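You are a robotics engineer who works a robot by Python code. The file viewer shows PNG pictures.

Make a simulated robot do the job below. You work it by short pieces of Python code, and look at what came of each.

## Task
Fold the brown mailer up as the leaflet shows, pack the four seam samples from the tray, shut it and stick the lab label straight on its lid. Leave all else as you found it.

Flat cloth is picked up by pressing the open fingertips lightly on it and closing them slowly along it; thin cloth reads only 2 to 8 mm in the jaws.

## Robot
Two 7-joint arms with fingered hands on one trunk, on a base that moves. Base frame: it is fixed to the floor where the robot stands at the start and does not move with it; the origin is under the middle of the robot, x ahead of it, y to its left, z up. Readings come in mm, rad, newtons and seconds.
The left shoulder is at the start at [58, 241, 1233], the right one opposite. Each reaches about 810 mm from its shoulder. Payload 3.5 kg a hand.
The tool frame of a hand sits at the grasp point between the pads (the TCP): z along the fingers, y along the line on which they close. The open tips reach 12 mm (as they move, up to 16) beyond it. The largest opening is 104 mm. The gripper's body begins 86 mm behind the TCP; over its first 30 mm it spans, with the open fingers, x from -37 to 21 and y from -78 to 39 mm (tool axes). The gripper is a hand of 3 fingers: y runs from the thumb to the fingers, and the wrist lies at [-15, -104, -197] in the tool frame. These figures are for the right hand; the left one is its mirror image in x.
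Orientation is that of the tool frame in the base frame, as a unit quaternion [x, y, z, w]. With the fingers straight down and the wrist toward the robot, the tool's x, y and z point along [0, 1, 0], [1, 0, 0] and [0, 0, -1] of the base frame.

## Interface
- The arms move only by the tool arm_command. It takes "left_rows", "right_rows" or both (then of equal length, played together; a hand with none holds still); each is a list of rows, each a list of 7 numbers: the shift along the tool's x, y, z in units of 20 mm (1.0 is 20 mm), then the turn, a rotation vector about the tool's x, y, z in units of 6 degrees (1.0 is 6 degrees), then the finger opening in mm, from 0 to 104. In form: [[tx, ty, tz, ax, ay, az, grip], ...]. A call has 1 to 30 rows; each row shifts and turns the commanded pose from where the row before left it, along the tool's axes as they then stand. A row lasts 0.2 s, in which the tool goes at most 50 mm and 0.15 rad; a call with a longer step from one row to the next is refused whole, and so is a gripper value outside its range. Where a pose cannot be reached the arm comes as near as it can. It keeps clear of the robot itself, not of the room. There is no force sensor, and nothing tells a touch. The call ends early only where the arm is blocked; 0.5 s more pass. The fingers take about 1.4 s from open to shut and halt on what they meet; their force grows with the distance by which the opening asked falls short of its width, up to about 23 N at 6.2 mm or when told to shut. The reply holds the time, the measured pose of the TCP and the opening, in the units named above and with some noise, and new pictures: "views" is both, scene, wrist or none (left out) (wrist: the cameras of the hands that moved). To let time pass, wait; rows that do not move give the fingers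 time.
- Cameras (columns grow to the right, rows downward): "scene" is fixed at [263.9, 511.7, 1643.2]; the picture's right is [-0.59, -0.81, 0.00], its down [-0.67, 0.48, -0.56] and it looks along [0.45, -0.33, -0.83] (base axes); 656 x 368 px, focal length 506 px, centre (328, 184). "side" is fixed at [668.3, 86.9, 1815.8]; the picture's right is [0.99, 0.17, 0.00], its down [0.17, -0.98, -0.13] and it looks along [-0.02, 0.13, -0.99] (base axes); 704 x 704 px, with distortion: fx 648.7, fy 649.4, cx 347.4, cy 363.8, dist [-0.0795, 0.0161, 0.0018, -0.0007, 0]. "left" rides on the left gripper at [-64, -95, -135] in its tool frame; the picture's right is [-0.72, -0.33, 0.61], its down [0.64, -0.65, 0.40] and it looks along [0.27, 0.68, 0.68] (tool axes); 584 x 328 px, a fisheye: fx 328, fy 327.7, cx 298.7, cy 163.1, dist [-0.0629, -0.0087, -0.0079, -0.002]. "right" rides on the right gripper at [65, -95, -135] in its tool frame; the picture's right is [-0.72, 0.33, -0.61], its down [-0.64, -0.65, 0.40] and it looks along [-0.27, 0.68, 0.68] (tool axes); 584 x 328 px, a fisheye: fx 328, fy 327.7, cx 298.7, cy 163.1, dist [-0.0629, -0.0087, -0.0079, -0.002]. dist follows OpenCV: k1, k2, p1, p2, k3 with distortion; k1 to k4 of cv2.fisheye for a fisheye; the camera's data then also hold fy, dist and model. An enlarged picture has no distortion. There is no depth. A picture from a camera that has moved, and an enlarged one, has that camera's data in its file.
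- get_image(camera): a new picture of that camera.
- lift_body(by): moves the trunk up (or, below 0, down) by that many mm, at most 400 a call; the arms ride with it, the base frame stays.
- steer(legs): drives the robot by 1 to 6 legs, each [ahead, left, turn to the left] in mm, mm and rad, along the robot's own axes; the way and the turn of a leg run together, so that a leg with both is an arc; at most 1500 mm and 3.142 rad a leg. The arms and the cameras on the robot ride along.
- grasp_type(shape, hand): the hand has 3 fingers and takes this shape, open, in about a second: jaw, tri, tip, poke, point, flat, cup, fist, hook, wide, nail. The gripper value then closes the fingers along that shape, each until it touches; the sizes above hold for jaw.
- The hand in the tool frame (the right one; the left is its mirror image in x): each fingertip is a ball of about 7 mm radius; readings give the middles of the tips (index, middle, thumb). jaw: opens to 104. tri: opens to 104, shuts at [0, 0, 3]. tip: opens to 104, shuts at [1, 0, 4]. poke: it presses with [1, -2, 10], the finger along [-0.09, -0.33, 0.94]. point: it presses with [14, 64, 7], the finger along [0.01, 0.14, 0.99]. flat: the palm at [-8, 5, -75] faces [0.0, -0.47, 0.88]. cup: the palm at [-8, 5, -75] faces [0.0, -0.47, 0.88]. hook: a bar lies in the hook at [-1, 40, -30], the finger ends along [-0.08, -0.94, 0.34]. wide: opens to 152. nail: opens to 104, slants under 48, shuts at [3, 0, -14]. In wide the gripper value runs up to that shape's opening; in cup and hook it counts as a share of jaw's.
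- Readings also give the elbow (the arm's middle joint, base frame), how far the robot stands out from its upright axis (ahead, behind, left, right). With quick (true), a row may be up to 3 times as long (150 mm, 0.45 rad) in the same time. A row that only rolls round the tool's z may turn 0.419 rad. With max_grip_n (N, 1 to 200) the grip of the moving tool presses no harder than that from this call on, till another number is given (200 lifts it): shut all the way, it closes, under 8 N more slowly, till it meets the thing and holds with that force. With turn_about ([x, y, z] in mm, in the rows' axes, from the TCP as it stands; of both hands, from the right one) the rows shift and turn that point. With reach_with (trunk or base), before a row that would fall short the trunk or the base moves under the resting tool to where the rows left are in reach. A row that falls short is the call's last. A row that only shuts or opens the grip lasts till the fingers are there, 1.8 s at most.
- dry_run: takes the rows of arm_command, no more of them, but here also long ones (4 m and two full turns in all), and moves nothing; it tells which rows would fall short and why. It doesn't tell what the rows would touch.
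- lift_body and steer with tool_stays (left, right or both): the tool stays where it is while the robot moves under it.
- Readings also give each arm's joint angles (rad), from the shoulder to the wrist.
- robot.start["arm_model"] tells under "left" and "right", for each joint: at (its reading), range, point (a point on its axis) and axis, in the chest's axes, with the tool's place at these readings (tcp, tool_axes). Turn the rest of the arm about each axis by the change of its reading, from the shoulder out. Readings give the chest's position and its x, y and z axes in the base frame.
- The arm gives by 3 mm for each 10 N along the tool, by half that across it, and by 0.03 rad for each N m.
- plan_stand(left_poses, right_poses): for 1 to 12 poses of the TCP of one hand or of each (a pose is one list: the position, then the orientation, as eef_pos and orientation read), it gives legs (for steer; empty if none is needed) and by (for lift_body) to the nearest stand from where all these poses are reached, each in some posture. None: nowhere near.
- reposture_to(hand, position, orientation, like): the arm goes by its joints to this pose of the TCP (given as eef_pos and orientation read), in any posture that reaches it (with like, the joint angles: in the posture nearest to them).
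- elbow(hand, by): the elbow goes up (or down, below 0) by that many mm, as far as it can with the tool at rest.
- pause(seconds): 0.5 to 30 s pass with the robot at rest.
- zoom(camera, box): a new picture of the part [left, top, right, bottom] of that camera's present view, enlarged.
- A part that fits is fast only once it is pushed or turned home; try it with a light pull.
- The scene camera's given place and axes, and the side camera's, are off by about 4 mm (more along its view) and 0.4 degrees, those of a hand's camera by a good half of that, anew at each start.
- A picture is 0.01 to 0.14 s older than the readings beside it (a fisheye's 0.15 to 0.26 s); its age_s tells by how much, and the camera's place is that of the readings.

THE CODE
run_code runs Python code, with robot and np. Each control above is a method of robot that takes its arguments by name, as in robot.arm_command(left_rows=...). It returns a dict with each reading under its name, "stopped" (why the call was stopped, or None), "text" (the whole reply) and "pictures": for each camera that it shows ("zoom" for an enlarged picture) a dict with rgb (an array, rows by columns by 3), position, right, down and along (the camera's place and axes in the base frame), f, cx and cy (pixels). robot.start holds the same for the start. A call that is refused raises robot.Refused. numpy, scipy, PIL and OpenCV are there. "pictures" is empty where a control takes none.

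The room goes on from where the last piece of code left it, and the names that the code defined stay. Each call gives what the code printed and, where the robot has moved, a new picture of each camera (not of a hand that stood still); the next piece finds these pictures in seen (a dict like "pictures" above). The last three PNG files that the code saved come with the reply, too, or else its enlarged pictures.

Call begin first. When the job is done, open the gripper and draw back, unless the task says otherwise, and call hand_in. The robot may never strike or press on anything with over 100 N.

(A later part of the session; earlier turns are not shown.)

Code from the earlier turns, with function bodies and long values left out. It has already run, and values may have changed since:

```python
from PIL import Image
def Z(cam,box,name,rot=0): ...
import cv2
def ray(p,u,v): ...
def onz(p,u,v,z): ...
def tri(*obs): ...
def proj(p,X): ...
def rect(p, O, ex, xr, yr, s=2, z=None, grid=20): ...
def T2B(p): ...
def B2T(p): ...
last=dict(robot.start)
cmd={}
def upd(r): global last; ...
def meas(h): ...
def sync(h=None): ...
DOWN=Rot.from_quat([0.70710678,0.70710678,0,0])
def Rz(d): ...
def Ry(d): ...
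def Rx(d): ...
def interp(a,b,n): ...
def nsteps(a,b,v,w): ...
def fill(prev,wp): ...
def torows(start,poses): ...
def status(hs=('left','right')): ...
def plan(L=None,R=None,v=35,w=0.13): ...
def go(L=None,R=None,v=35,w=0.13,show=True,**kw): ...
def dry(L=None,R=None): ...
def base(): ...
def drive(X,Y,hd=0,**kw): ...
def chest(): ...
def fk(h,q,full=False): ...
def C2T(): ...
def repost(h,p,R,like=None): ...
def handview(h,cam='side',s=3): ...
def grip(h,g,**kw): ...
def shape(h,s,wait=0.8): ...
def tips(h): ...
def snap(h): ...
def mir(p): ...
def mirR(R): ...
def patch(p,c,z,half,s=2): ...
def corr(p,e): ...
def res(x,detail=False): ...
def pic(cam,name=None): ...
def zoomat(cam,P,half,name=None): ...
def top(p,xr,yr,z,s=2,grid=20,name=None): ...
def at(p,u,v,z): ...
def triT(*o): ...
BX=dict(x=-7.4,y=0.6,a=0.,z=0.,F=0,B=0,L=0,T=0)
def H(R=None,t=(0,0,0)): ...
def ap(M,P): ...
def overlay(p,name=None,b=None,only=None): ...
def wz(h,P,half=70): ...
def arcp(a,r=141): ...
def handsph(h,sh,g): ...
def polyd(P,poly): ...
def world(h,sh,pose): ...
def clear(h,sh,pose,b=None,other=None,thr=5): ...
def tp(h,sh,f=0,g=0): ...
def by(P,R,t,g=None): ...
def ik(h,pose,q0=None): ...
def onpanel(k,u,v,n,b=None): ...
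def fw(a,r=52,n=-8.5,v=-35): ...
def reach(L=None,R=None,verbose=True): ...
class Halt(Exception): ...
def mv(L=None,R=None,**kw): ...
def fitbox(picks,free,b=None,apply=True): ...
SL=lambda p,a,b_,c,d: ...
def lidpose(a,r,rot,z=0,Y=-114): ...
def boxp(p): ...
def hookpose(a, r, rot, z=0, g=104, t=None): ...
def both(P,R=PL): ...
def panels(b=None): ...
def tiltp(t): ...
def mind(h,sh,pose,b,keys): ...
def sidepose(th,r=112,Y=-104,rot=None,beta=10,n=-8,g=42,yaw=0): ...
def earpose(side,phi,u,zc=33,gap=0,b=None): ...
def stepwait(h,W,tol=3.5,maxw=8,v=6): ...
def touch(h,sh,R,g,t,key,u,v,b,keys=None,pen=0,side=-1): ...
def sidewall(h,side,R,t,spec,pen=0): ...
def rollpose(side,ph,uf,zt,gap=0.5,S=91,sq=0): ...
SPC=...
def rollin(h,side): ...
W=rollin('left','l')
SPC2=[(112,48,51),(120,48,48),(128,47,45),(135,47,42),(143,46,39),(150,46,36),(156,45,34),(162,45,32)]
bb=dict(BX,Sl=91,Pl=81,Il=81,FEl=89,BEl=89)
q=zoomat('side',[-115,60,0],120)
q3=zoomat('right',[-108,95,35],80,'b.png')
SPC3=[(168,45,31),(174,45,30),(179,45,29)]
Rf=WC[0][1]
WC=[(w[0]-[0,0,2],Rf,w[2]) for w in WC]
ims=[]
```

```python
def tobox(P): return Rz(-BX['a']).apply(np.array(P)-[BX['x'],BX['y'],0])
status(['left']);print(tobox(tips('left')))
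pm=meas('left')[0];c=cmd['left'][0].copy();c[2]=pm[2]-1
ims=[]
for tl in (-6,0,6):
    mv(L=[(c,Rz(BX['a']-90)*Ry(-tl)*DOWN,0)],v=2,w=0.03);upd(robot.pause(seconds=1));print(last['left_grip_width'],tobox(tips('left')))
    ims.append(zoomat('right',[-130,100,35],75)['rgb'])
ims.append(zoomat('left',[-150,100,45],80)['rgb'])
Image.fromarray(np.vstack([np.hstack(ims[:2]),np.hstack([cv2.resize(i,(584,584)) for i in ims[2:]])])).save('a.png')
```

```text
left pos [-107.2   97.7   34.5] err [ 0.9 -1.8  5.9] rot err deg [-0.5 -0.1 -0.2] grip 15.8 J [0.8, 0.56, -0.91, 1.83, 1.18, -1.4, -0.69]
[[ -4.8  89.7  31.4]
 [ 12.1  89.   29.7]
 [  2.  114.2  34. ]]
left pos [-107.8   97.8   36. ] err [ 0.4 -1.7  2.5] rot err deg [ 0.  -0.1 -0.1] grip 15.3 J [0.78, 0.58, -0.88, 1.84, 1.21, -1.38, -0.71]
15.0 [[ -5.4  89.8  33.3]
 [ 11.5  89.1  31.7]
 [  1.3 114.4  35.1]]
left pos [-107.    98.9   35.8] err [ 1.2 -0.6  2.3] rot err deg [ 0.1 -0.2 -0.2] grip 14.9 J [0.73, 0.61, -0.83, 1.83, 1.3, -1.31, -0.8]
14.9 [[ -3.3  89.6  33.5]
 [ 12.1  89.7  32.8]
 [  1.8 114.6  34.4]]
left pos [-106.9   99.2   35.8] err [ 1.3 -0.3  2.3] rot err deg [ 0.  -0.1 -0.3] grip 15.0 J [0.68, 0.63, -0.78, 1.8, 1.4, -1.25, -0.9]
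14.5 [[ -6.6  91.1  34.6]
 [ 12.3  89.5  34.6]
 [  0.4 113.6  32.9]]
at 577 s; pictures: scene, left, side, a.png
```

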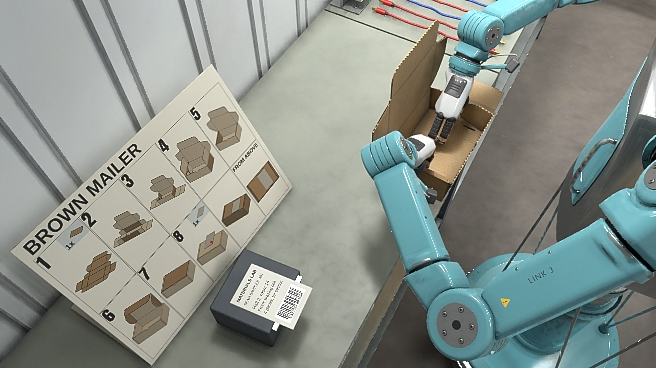

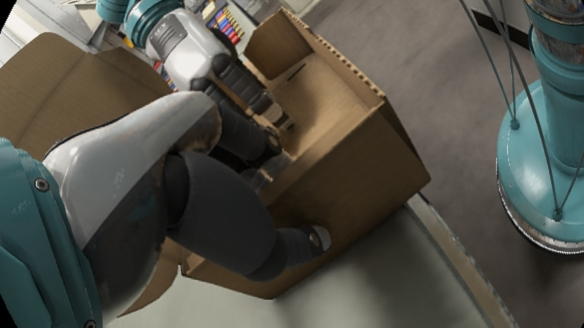

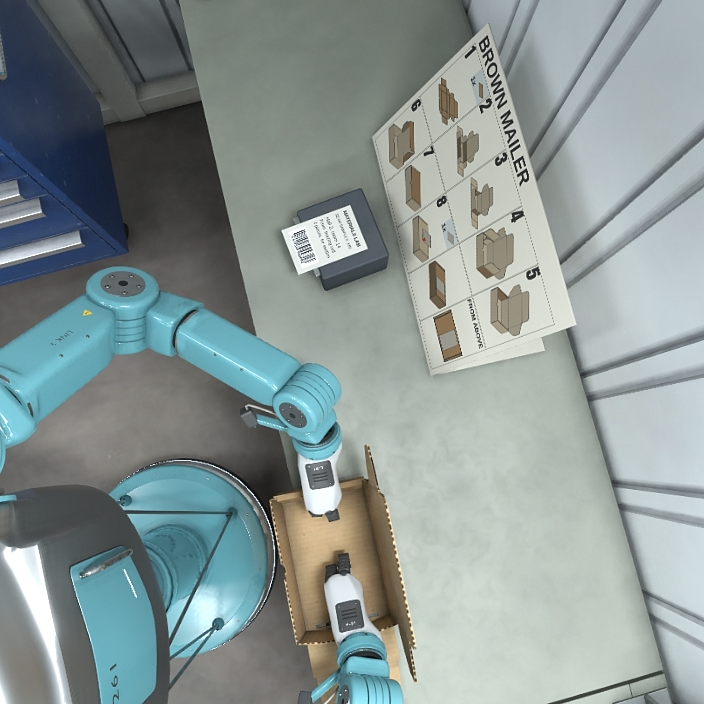

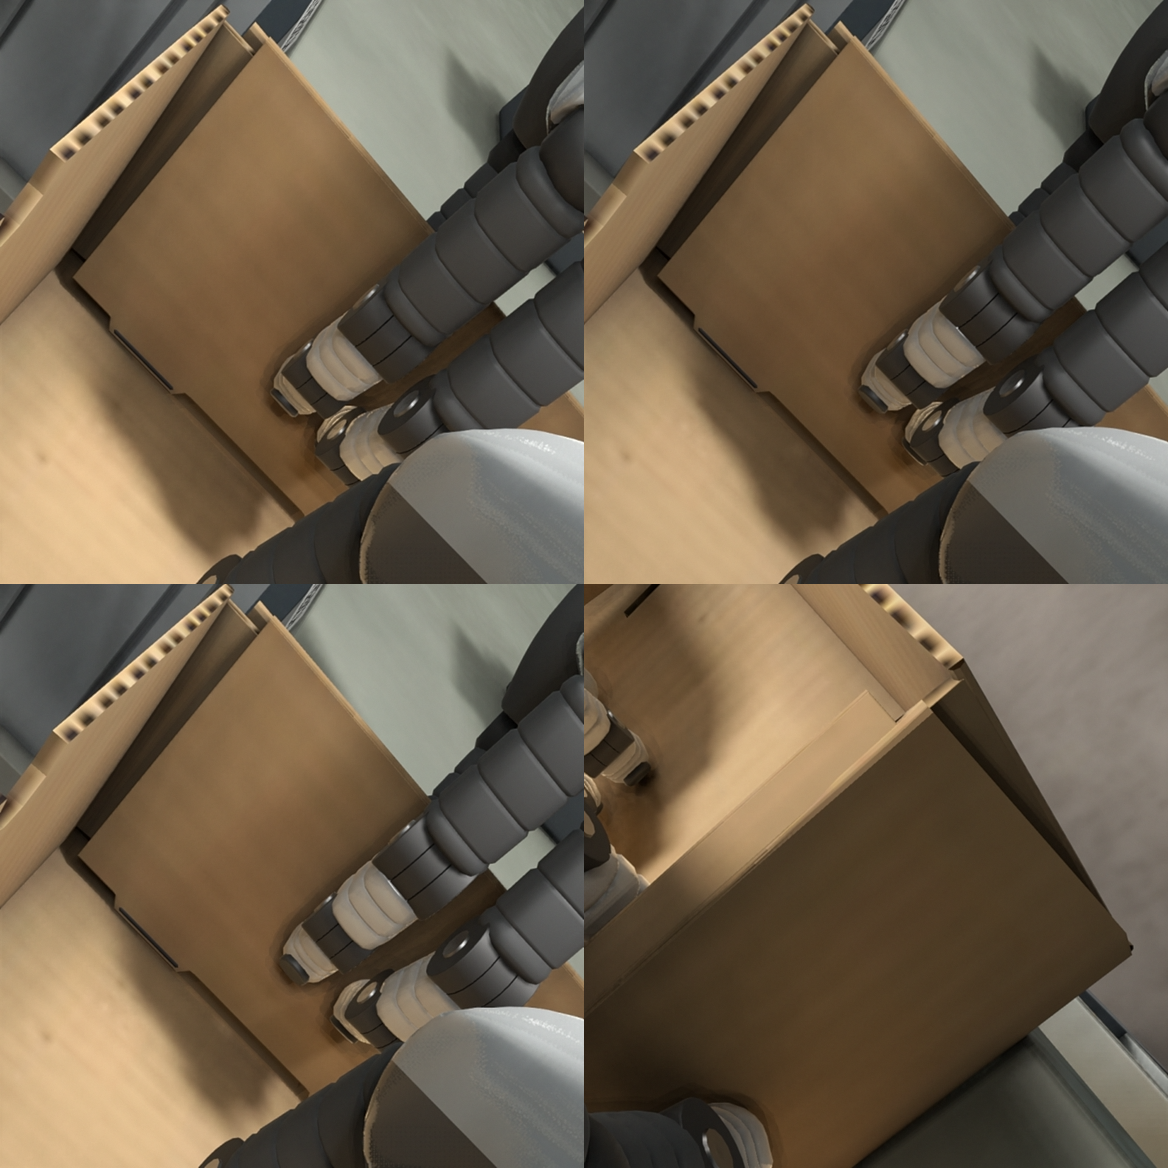

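```python
bb=dict(BX,Sl=91,Pl=86,Il=86,FEl=89,BEl=89)
q3=zoomat('right',onpanel('Il',66,45,0,bb),28,'a.png')
q4=zoomat('right',onpanel('Il',30,45,0,bb),60,'b.png')
q=zoomat('side',onpanel('Il',30,0,0,bb),58);overlay(q,'c.png',bb,only=['base','Il','Pl','Sl']);
```

```text
at 577 s; pictures: a.png, b.png, c.png
```

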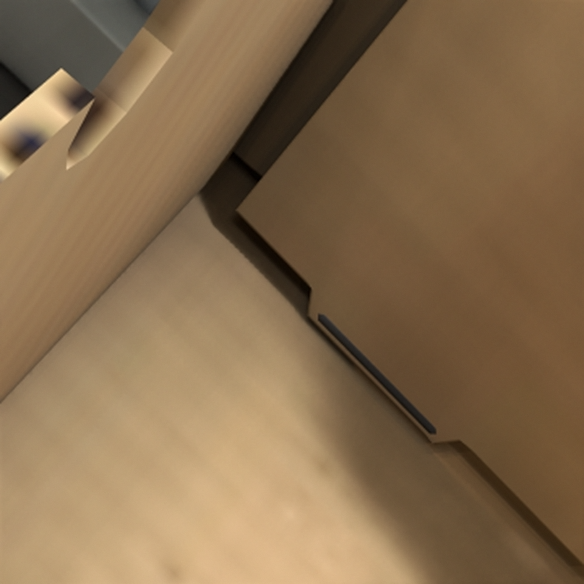

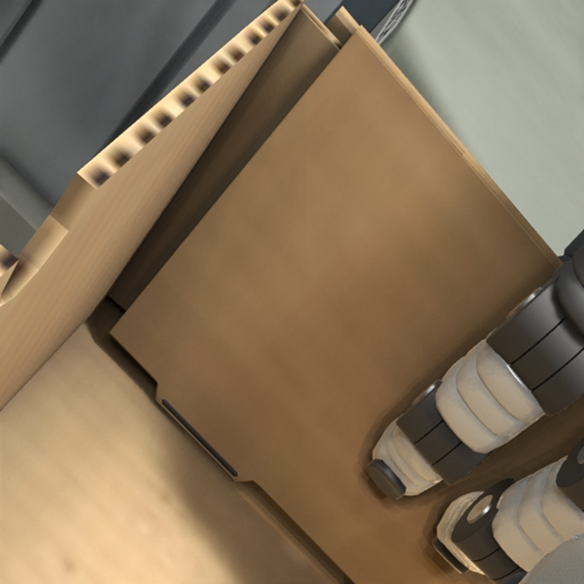

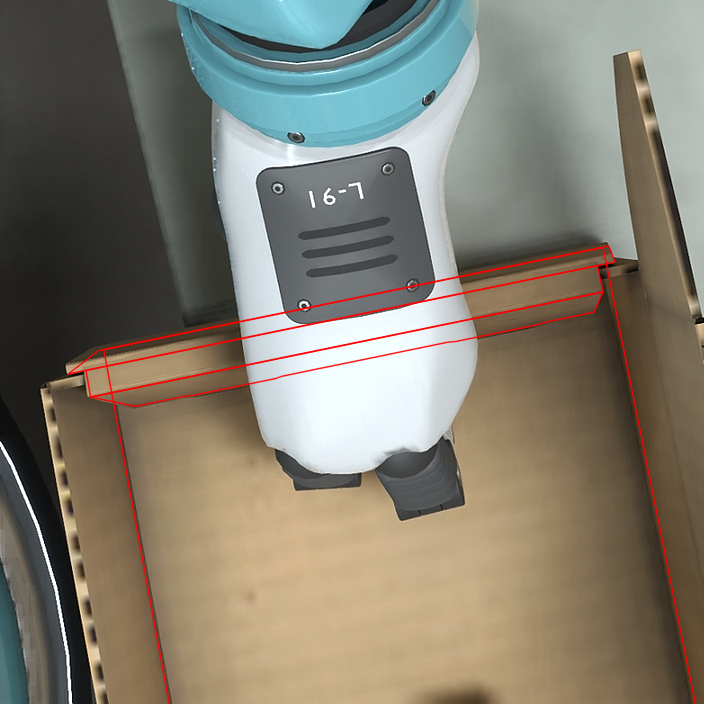

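```python
Rl=Rz(BX['a']-90)*Ry(9)*DOWN
mv(L=[(boxp([2,99.5,36]),None,24)],v=3);upd(robot.pause(seconds=0.5))
mv(L=[(boxp([2,99,30]),Rl,26),(boxp([2,99,16]),Rl,28)],v=3,w=0.05);print(tobox(tips('left')))
ims=[zoomat('right',[-130,100,20],60)['rgb']]
mv(L=[(boxp([2,103,16]),Rl,0)],v=2);upd(robot.pause(seconds=2));print(last['left_grip_width'],tobox(tips('left')))
ims.append(zoomat('right',[-130,100,20],60)['rgb'])
Image.fromarray(np.hstack(ims)).save('a.png')
```

```text
left pos [-106.1   92.8   38.8] err [ 0.2 -2.5  2.8] rot err deg [ 0.  -0.2 -0.4] grip 20.4 J [0.69, 0.62, -0.78, 1.8, 1.39, -1.25, -0.89]
left pos [-105.8   94.1   18.9] err [ 0.6 -0.7  2.9] rot err deg [-0.2  0.  -0.2] grip 26.2 J [0.79, 0.54, -0.93, 1.79, 1.15, -1.38, -0.71]
[[ -3.3  80.   12.5]
 [ 13.5  79.6  12.5]
 [  0.7 117.7  19. ]]
left pos [-104.9  101.    16. ] err [1.2 2.3 0. ] rot err deg [ 0.2 -0.1 -0.1] grip 18.4 J [0.79, 0.55, -0.93, 1.79, 1.15, -1.38, -0.71]
13.2 [[ -3.4  95.5  13.7]
 [ 13.7  95.5  13.4]
 [  1.7 114.7  16.8]]
at 585 s; pictures: scene, left, side, a.png
```

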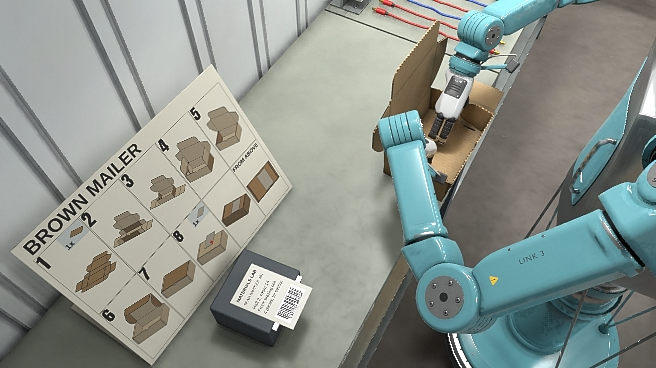

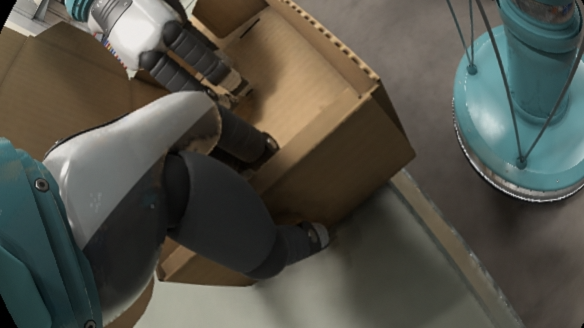

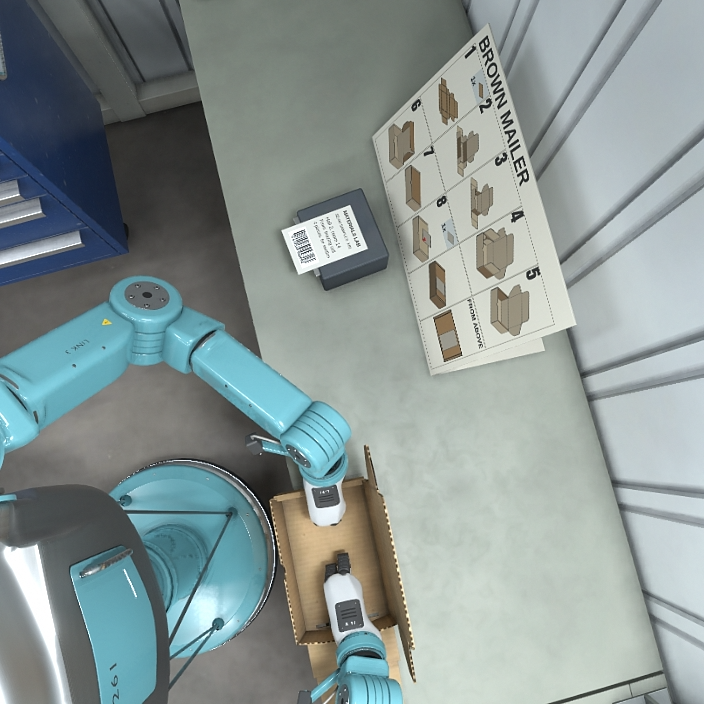

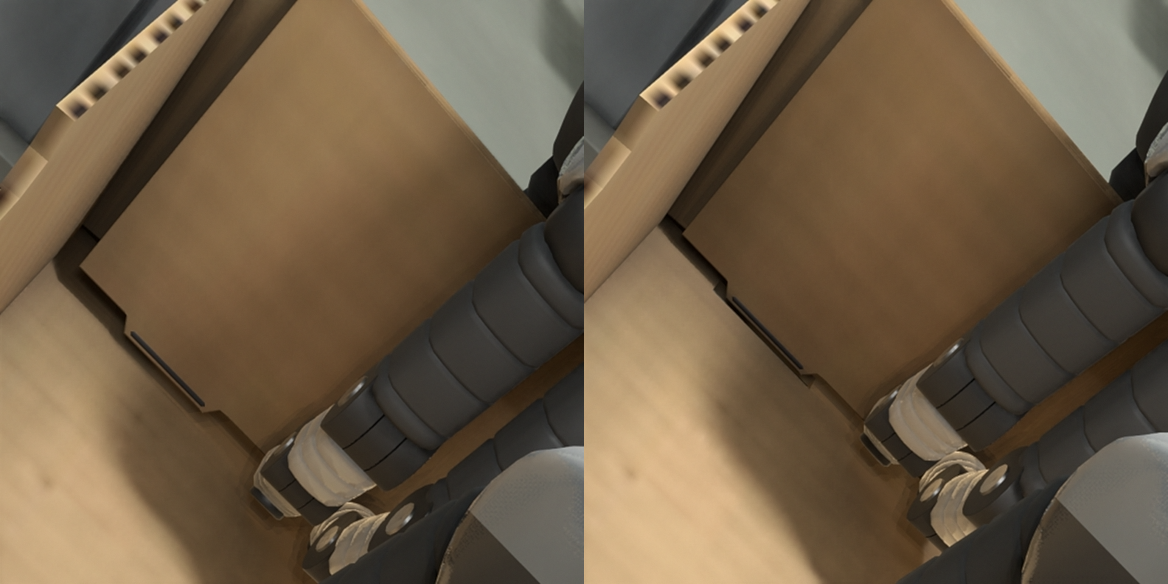

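```python
def tabview(): return zoomat('right',boxp([-40,102,3]),26)['rgb']
ims=[tabview()]
for z in (12,8):
    mv(L=[(boxp([2,103.5,z]),Rl,0)],v=2);print(last['left_grip_width'],tobox(tips('left')));ims.append(tabview())
Image.fromarray(np.hstack(ims)).save('a.png')
```

```text
left pos [-104.9  100.8   15.8] err [1.2 1.5 3.8] rot err deg [-0.2 -0.2 -0.2] grip 12.8 J [0.79, 0.55, -0.92, 1.79, 1.16, -1.37, -0.72]
12.8 [[ -3.4  95.2  13.1]
 [ 13.2  96.   13.8]
 [  3.5 114.5  16. ]]
left pos [-105.2  100.    16.7] err [1.  0.8 8.7] rot err deg [-0.2 -0.3 -0.4] grip 13.1 J [0.79, 0.55, -0.92, 1.78, 1.16, -1.37, -0.73]
13.1 [[ -3.4  96.2  14. ]
 [ 12.8  94.3  14.1]
 [  2.2 113.3  17.7]]
at 587 s; pictures: scene, side, a.png
```

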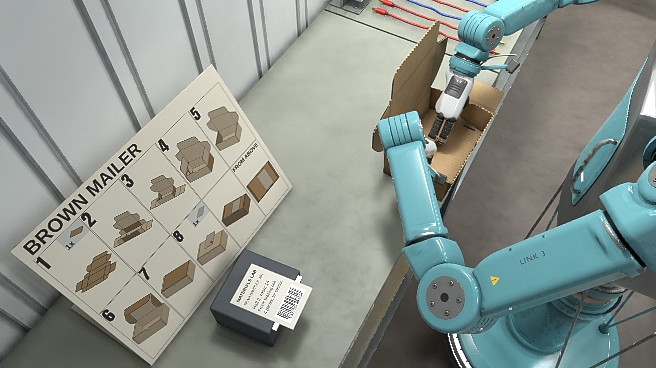

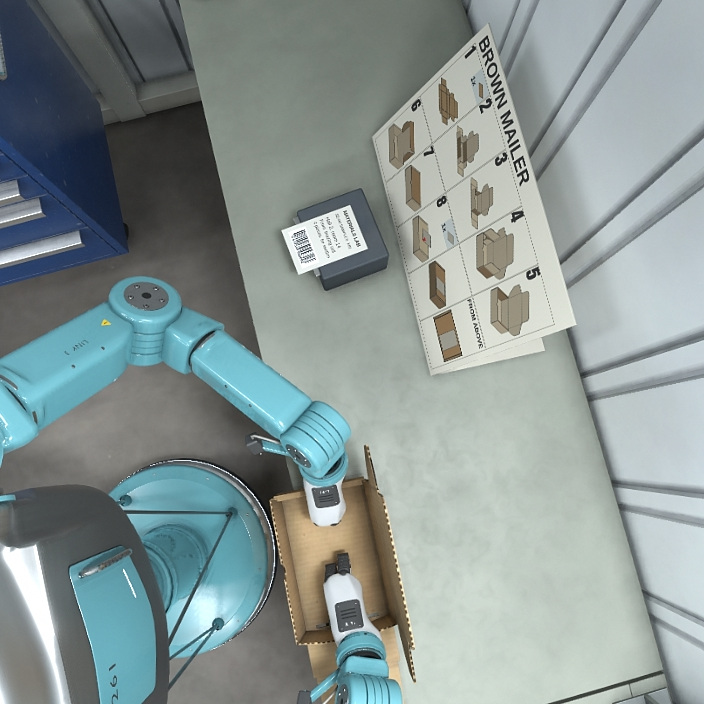

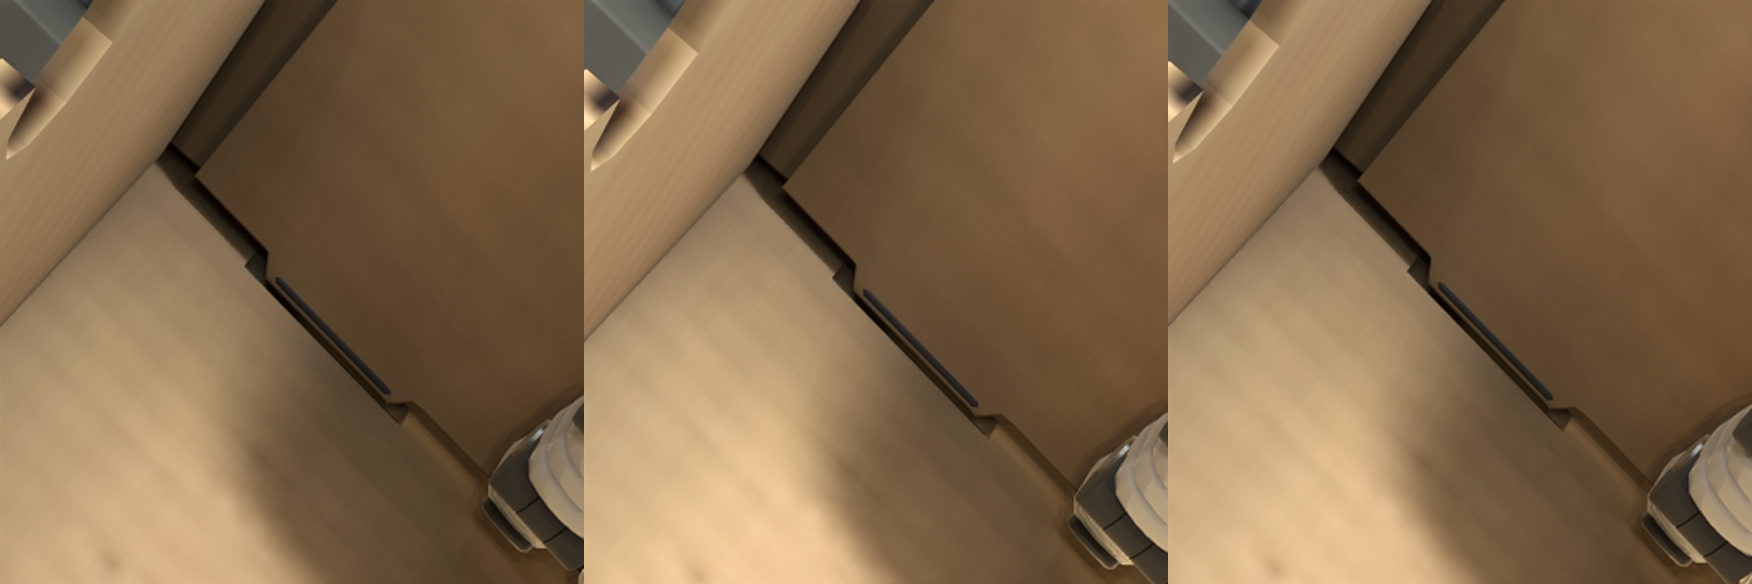

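```python
mv(L=[(boxp([2,104.5,15]),Rl,0)],v=3)
grip('left',18);upd(robot.pause(seconds=0.5));ims=[tabview()]
grip('left',34);upd(robot.pause(seconds=1));ims.append(tabview())
mv(L=[(boxp([2,104.5,100]),Rl,34),(boxp([-20,200,130]),Rz(-80)*Ry(-10)*DOWN)],v=12);ims.append(tabview())
Image.fromarray(np.hstack(ims)).resize((1314,438)).save('a.png')
BX.update(Sl=90,Pl=90,Il=90,FEl=89,BEl=89)
q=zoomat('side',onpanel('Il',30,0,0),58);overlay(q,'c.png',only=['base','Il','Pl','Sl']);
```

```text
left pos [-105.1  101.7   17.3] err [1.  1.5 2.3] rot err deg [-0.  -0.  -0.3] grip 12.6 J [0.79, 0.55, -0.92, 1.79, 1.16, -1.38, -0.72]
left pos [-121.9  197.5  130.1] err [1.5 0.7 0.1] rot err deg [ 0.3 -0.  -0.2] grip 34.0 J [0.53, 1.0, -0.44, 2.08, 1.64, -1.2, -0.75]
at 596 s; pictures: scene, left, side, a.png, c.png
```

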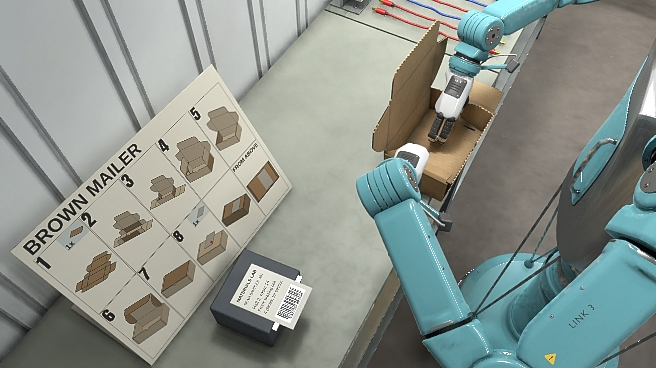

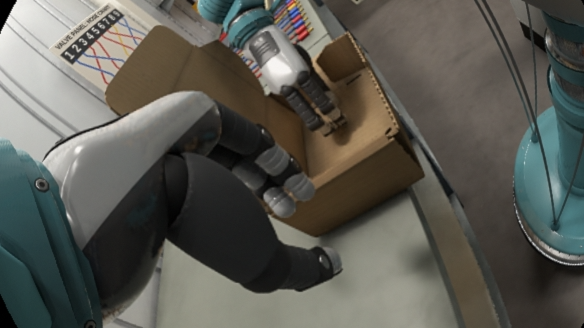

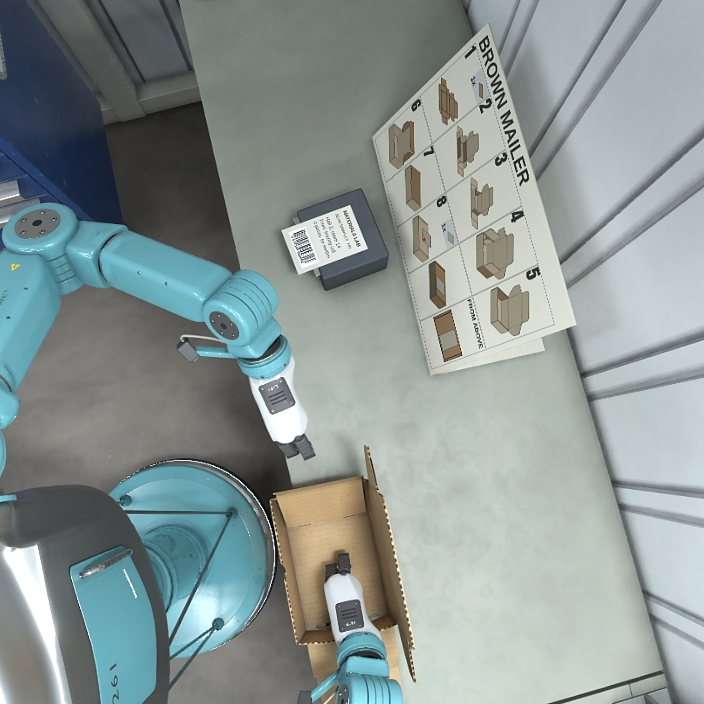

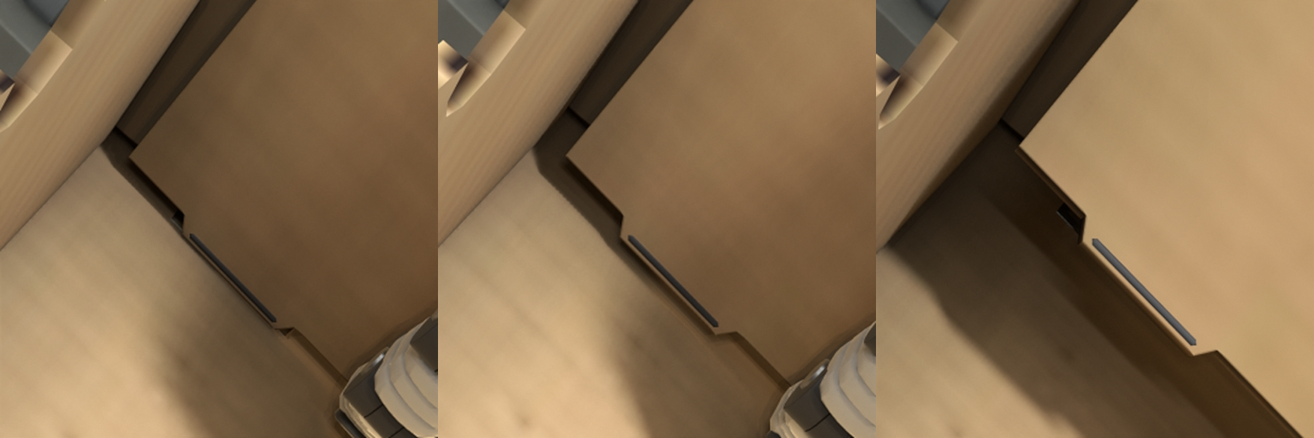

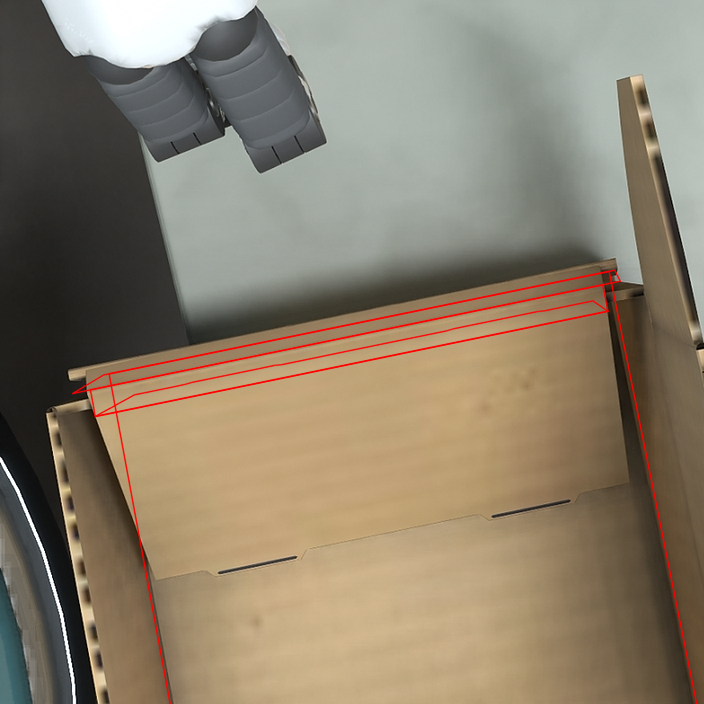

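```python
BX.update(Sl=86,Pl=62,Il=75)
fitbox([(q,'Il',(66.5,61,-.7),(156,579)),(q,'Il',(66.5,-61,-.7),(628,483)),(q,'Sl',(68.5,68.2),(69,374)),(q,'Sl',(68.5,-68.2),(614,264)),(q,'F',(68,-105.5),(50,412)),(q,'B',(68,105.5),(642,288))],['Sl','Il','F','B'])
bb=dict(BX,Sl=90,Pl=85,Il=95)
Rl=Rz(BX['a']-90)*Ry(9)*DOWN
pinch=(boxp([8,103,16]),Rl,8.)
tPR=np.array([1.7,0.9,2.5])
for lean,yaw,pit in ((-15,80,-10),(-20,70,-15),(-10,60,-20),(0,50,-25)):
    Rp=Rz(BX['a'])*Ry(lean)*Rz(yaw)*Ry(pit)*DOWN
    ps=by(boxp([-46,103.5,78]),Rp,tPR,0);q_,e=ik('right',ps)
    print(lean,yaw,pit,clear('right','poke',ps,bb,('jaw',pinch),thr=12),'|',clear('left','jaw',pinch,bb,thr=8),np.round(q_,1),round(e,1))
```

```text
{'Sl': 86.3, 'Il': 73.1, 'F': 83.4, 'B': 84.5} res [ 0.  1.  2. -1. -0.  1.  2. -1. -0. -2.  0.  1.]
-15 80 -10 FEl-I3 2.9; Sl-I3 1.5; Pl-I3 -0.3; Il-I3 -0.2; hands M1-palm 18.5 | base-M3 1.8; FEl-T3 7.6; BEl-T3 -0.8; Sl-T3 -2.8; Pl-T1 2.7; Il-M3 0.1; table-M3 3.4 [ 0.8  0.3 -1.2  2.1  0.5 -1.1  0. ] 0.0
-20 70 -15 FEl-I3 2.9; Sl-I3 1.5; Pl-I3 -0.2; Il-I3 -0.1; hands M1-palm 19.0 | base-M3 1.8; FEl-T3 7.6; BEl-T3 -0.8; Sl-T3 -2.8; Pl-T1 2.7; Il-M3 0.1; table-M3 3.4 [ 0.5  0.3 -1.1  2.1  0.1 -1.  -0. ] 0.1
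-10 60 -20 FEl-I3 2.9; Sl-I3 1.5; Pl-I3 -0.2; Il-I3 -0.1; hands M1-palm 10.7 | base-M3 1.8; FEl-T3 7.6; BEl-T3 -0.8; Sl-T3 -2.8; Pl-T1 2.7; Il-M3 0.1; table-M3 3.4 [ 0.4  0.2 -1.   2.1  0.1 -1.   0.1] 0.1
0 50 -25 FEl-I3 3.0; Sl-I3 1.5; Pl-I3 -0.1; Il-I3 -0.0; hands M1-palm 4.3 | base-M3 1.8; FEl-T3 7.6; BEl-T3 -0.8; Sl-T3 -2.8; Pl-T1 2.7; Il-M3 0.1; table-M3 3.4 [ 0.3  0.2 -1.   2.1 -0.  -1.   0.2] 0.1
at 596 s; pictures: none, as the robot has not moved
```

```python
def shiftx(w,dx=6,dz=-2): return (w[0]+Rz(BX['a']).apply([dx,0,dz]),w[1],w[2])
SPD=[(128,54,48),(140,54,40),(150,55,32),(158,56,26),(165,56,22)]
WD=[shiftx(rollpose('l',*s,gap=1.5)[0]) for s in SPD];print([(round(w[2]),round(rollpose('l',*s)[2])) for w,s in zip(WD,SPD)])
mv(L=[(WD[0][0]+[0,8,75],WD[0][1],WD[0][2]+10)],v=20);upd(robot.pause(seconds=0.5))
mv(L=[(WD[0][0]+[0,4,12],None,None)],v=10)
stepwait('left',WD,tol=2.5,v=4)
mv(L=[(boxp([8,100,16]),Rl,24)],v=2)
mv(L=[(boxp([8,103,15]),Rl,0)],v=2);upd(robot.pause(seconds=2));print(last['left_grip_width'],tobox(tips('left')))
Image.fromarray(tabview()).save('a.png')
```

```text
[(49, -4), (42, -7), (36, -7), (30, -8), (24, -8)]
left pos [-102.5   88.7  125.5] err [ 0.5 -0.5  2.3] rot err deg [ 0.1  0.1 -0.1] grip 57.0 J [0.94, 0.56, -0.82, 1.93, 1.35, -1.52, -0.57]
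left pos [-102.2   86.3   62.5] err [0.8 1.1 2.3] rot err deg [-0.1  0.  -0.1] grip 57.0 J [0.84, 0.56, -0.88, 1.85, 1.25, -1.4, -0.67]
left pos [-101.4   96.3   25. ] err [1.  2.6 3.1] rot err deg [-0.2 -0.   0.1] grip 22.4 J [0.8, 0.55, -0.92, 1.79, 1.18, -1.37, -0.71]
left pos [-101.    95.7   18.4] err [-0.6  0.2  2.4] rot err deg [-0.4  0.2 -0. ] grip 21.7 J [0.81, 0.54, -0.94, 1.77, 1.17, -1.37, -0.72]
left pos [-99.6 100.   17.2] err [0.6 1.5 2.2] rot err deg [-0.1 -0.   0.2] grip 13.6 J [0.8, 0.55, -0.93, 1.77, 1.17, -1.36, -0.72]
12.1 [[  2.3  95.6  13.9]
 [ 20.1  94.7  14.9]
 [  8.4 113.6  17.7]]
at 611 s; pictures: scene, left, side, a.png
```

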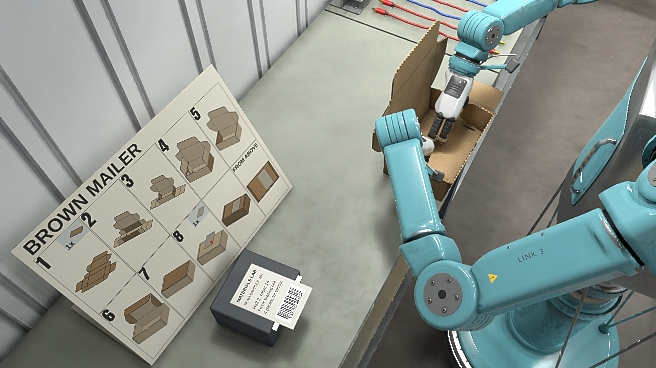

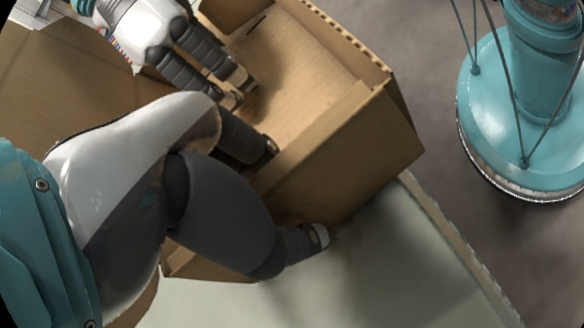

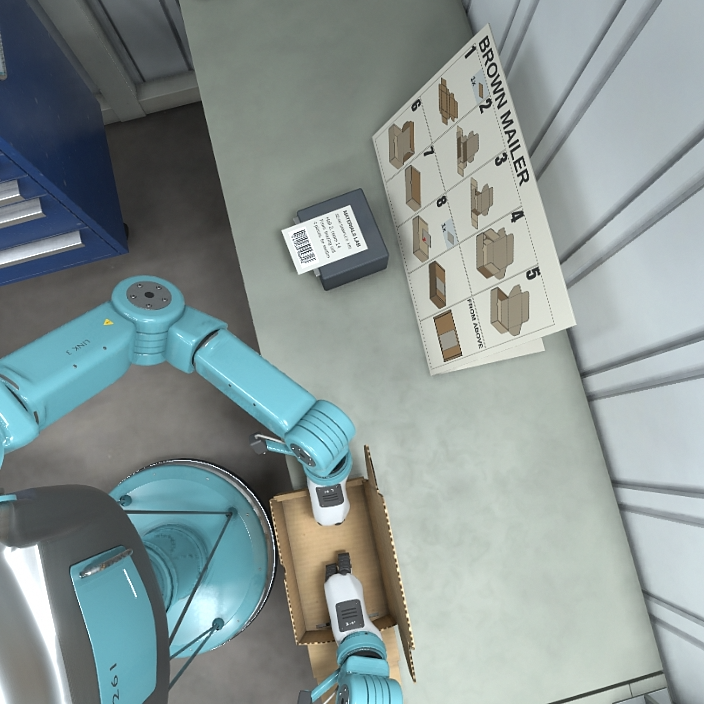

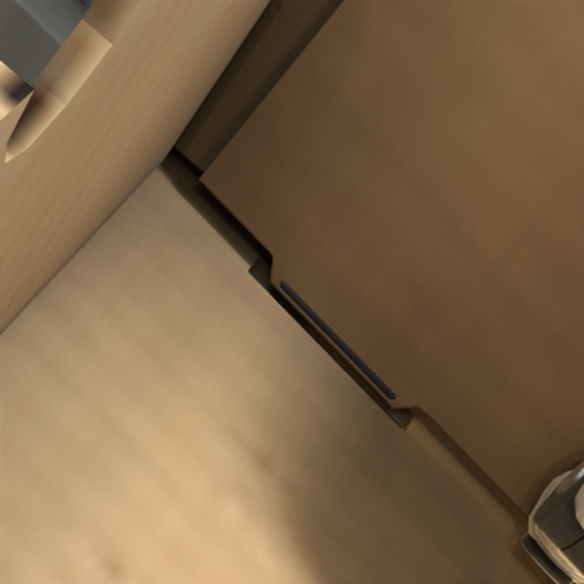

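```python
Rp=Rz(BX['a'])*Ry(-12)*Rz(80)*Ry(-8)*DOWN
mv(R=[(boxp([2,-50,30]),None),(boxp([-10,-30,125]),None)],v=15)
shape('right','poke',1.2);tPR=np.array(last['right_fingertips'][0]);print(tPR)
mv(R=[by(boxp([-44,40,115]),Rp,tPR),by(boxp([-44,102,95]),Rp,tPR),by(boxp([-44,102,82]),Rp,tPR)],v=12)
print(tobox(tips('right')[0]))
ims=[zoomat('right',boxp([-40,102,3]),26)['rgb'],zoomat('left',boxp([-44,104,70]),45)['rgb']]
Image.fromarray(np.hstack(ims)).save('a.png')
```

```text
right pos [-123.6  -32.   125.3] err [1.  1.5 0.3] rot err deg [-0.1 -0.2  0.1] grip 28.3 J [1.2, 0.62, -1.24, 2.02, 1.34, -1.13, -0.25]
[ 1.8 -0.6  2.7]
right pos [-151.1  100.5   85.7] err [-0.1  0.6  0.6] rot err deg [-0.1 -0.2  0. ] grip 0.0 J [0.98, 0.3, -1.37, 2.04, 0.54, -1.06, 0.2]
[-44.1 102.6  82.6]
at 619 s; pictures: scene, right, side, a.png
```

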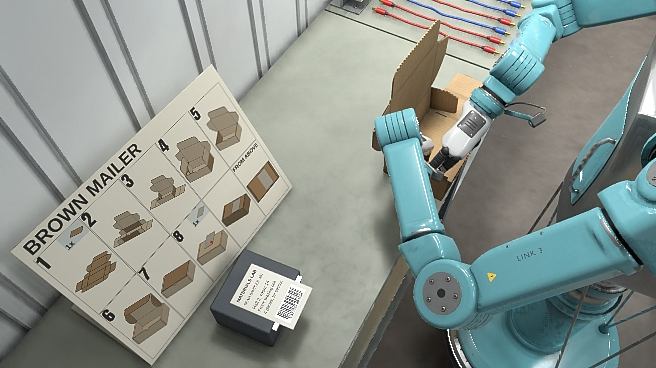

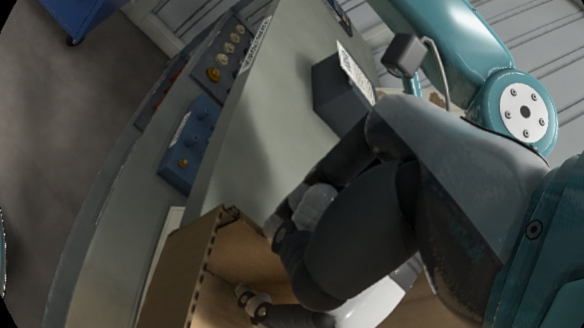

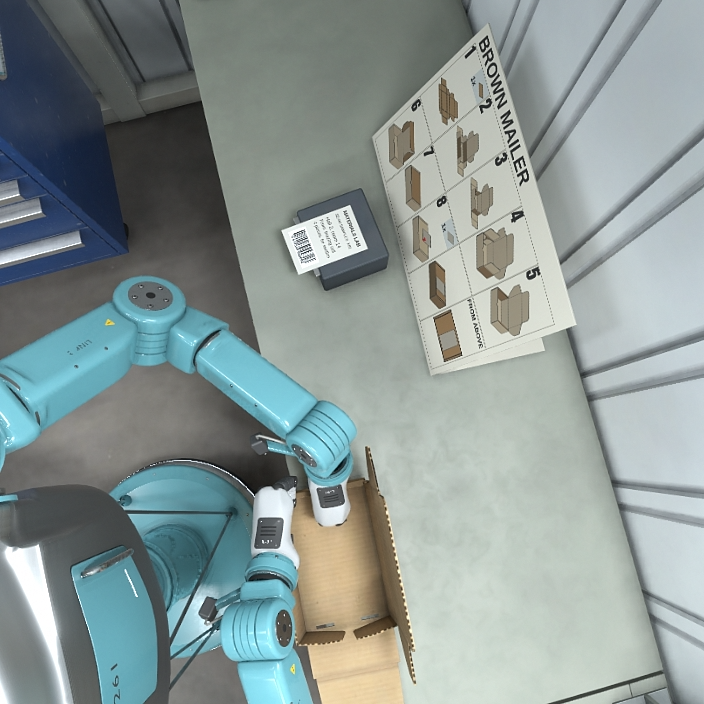

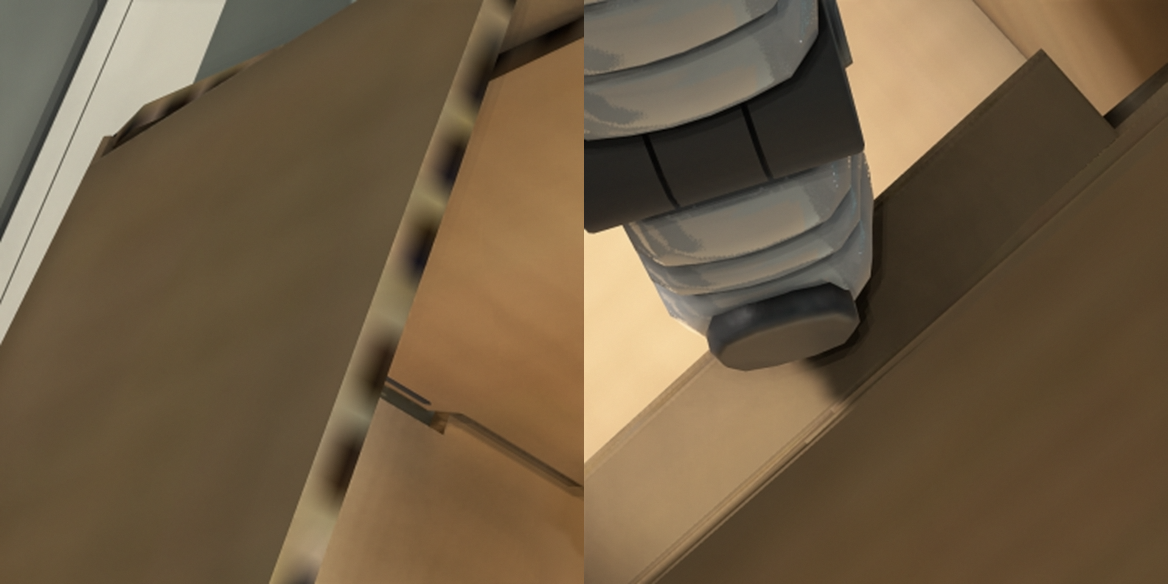

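```python
tl=tobox(tips('left'));print(tl);Ys=(tl[:2,1].mean()+tl[2,1])/2-0.5;print(Ys)
ims=[]
for z in (80,76,72,68,64,60):
    mv(R=[by(boxp([-44,Ys-2.5,z]),Rp,tPR)],v=2,show=False);print(z,tobox(tips('right')[0]),meas('right')[0]-cmd['right'][0],last['right_fingertips'][0],last['left_grip_width'])
    ims.append(cv2.resize(zoomat('right',boxp([-22,102,3]),16)['rgb'],(400,400)))
Image.fromarray(np.vstack([np.hstack(ims[:3]),np.hstack(ims[3:])])).save('a.png')
```

```text
[[  3.2  93.5  13.2]
 [ 21.   93.4  15.1]
 [  8.6 111.9  16.1]]
102.17550603376719
80 [-44.3  99.8  80. ] [-0.3  0.1  0. ] [1.8, -0.6, 2.7] 11.3
76 [-43.2 100.1  79.6] [0.8 0.4 3.6] [1.8, -0.6, 2.7] 11.3
72 [-43.5 100.8  78.1] [0.5 1.1 6.1] [1.8, -0.6, 2.7] 11.3
68 [-43.8 102.6  76.5] [0.3 2.9 8.5] [1.8, -0.6, 2.7] 11.3
64 [-43.3 105.5  75. ] [ 0.3  3.  11.8] [1.9, 2.0, 4.0] 11.3
60 [-40.4 107.9  60.7] [1.5 1.6 1.5] [1.0, 5.9, 4.9] 11.3
at 624 s; pictures: scene, right, side, a.png
```

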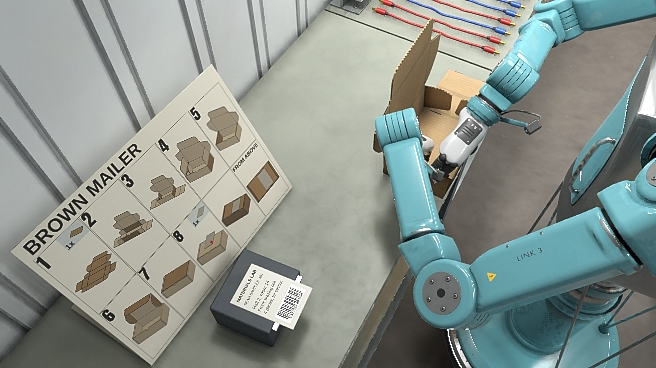

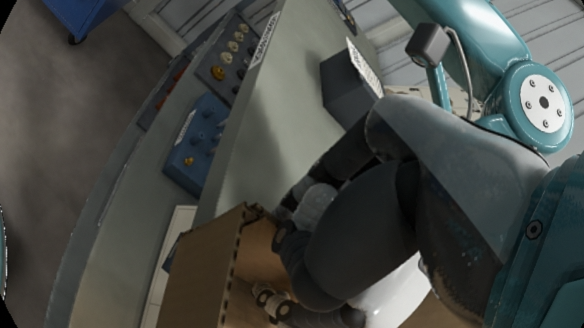

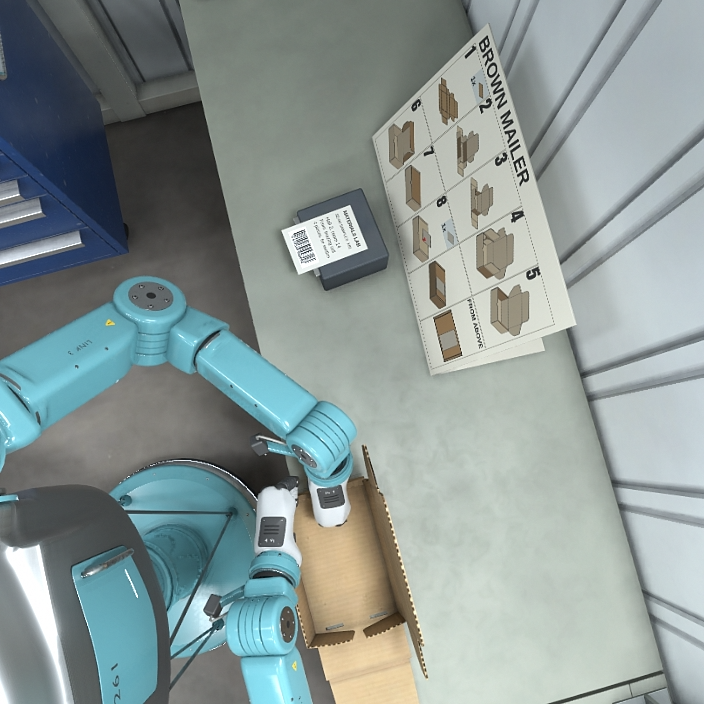

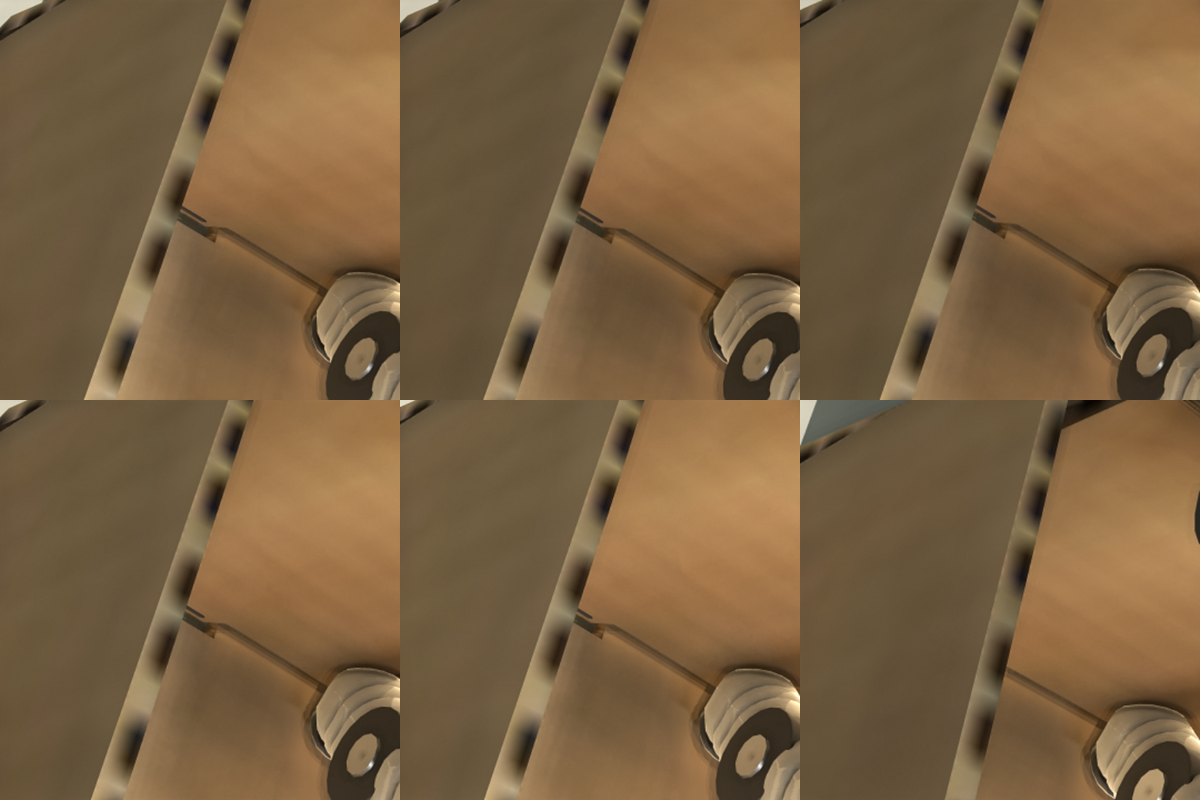

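```python
mv(R=[by(boxp([-44,112,66]),Rp,tPR),by(boxp([-46,110,100]),Rp,tPR),by(boxp([-40,10,140]),Rp,tPR),(boxp([-20,-60,150]),Rz(80)*DOWN)],v=15)
shape('right','jaw',0.5);grip('right',0)
q=zoomat('side',[-110,0,0],150);overlay(q,'a.png')
q3=zoomat('right',boxp([-30,102,35]),50,'b.png');print(last['right_fingertips'])
```

```text
right pos [-136.5  -61.7  151.3] err [-0.4  1.2  1.3] rot err deg [ 0.3  0.  -0.2] grip 0.0 J [1.19, 0.74, -1.17, 2.18, 1.31, -1.16, -0.07]
[[5.7, 50.7, 4.0], [-11.0, 4.1, 4.4], [0.4, -2.8, 2.2]]
at 638 s; pictures: scene, right, side, a.png, b.png
```

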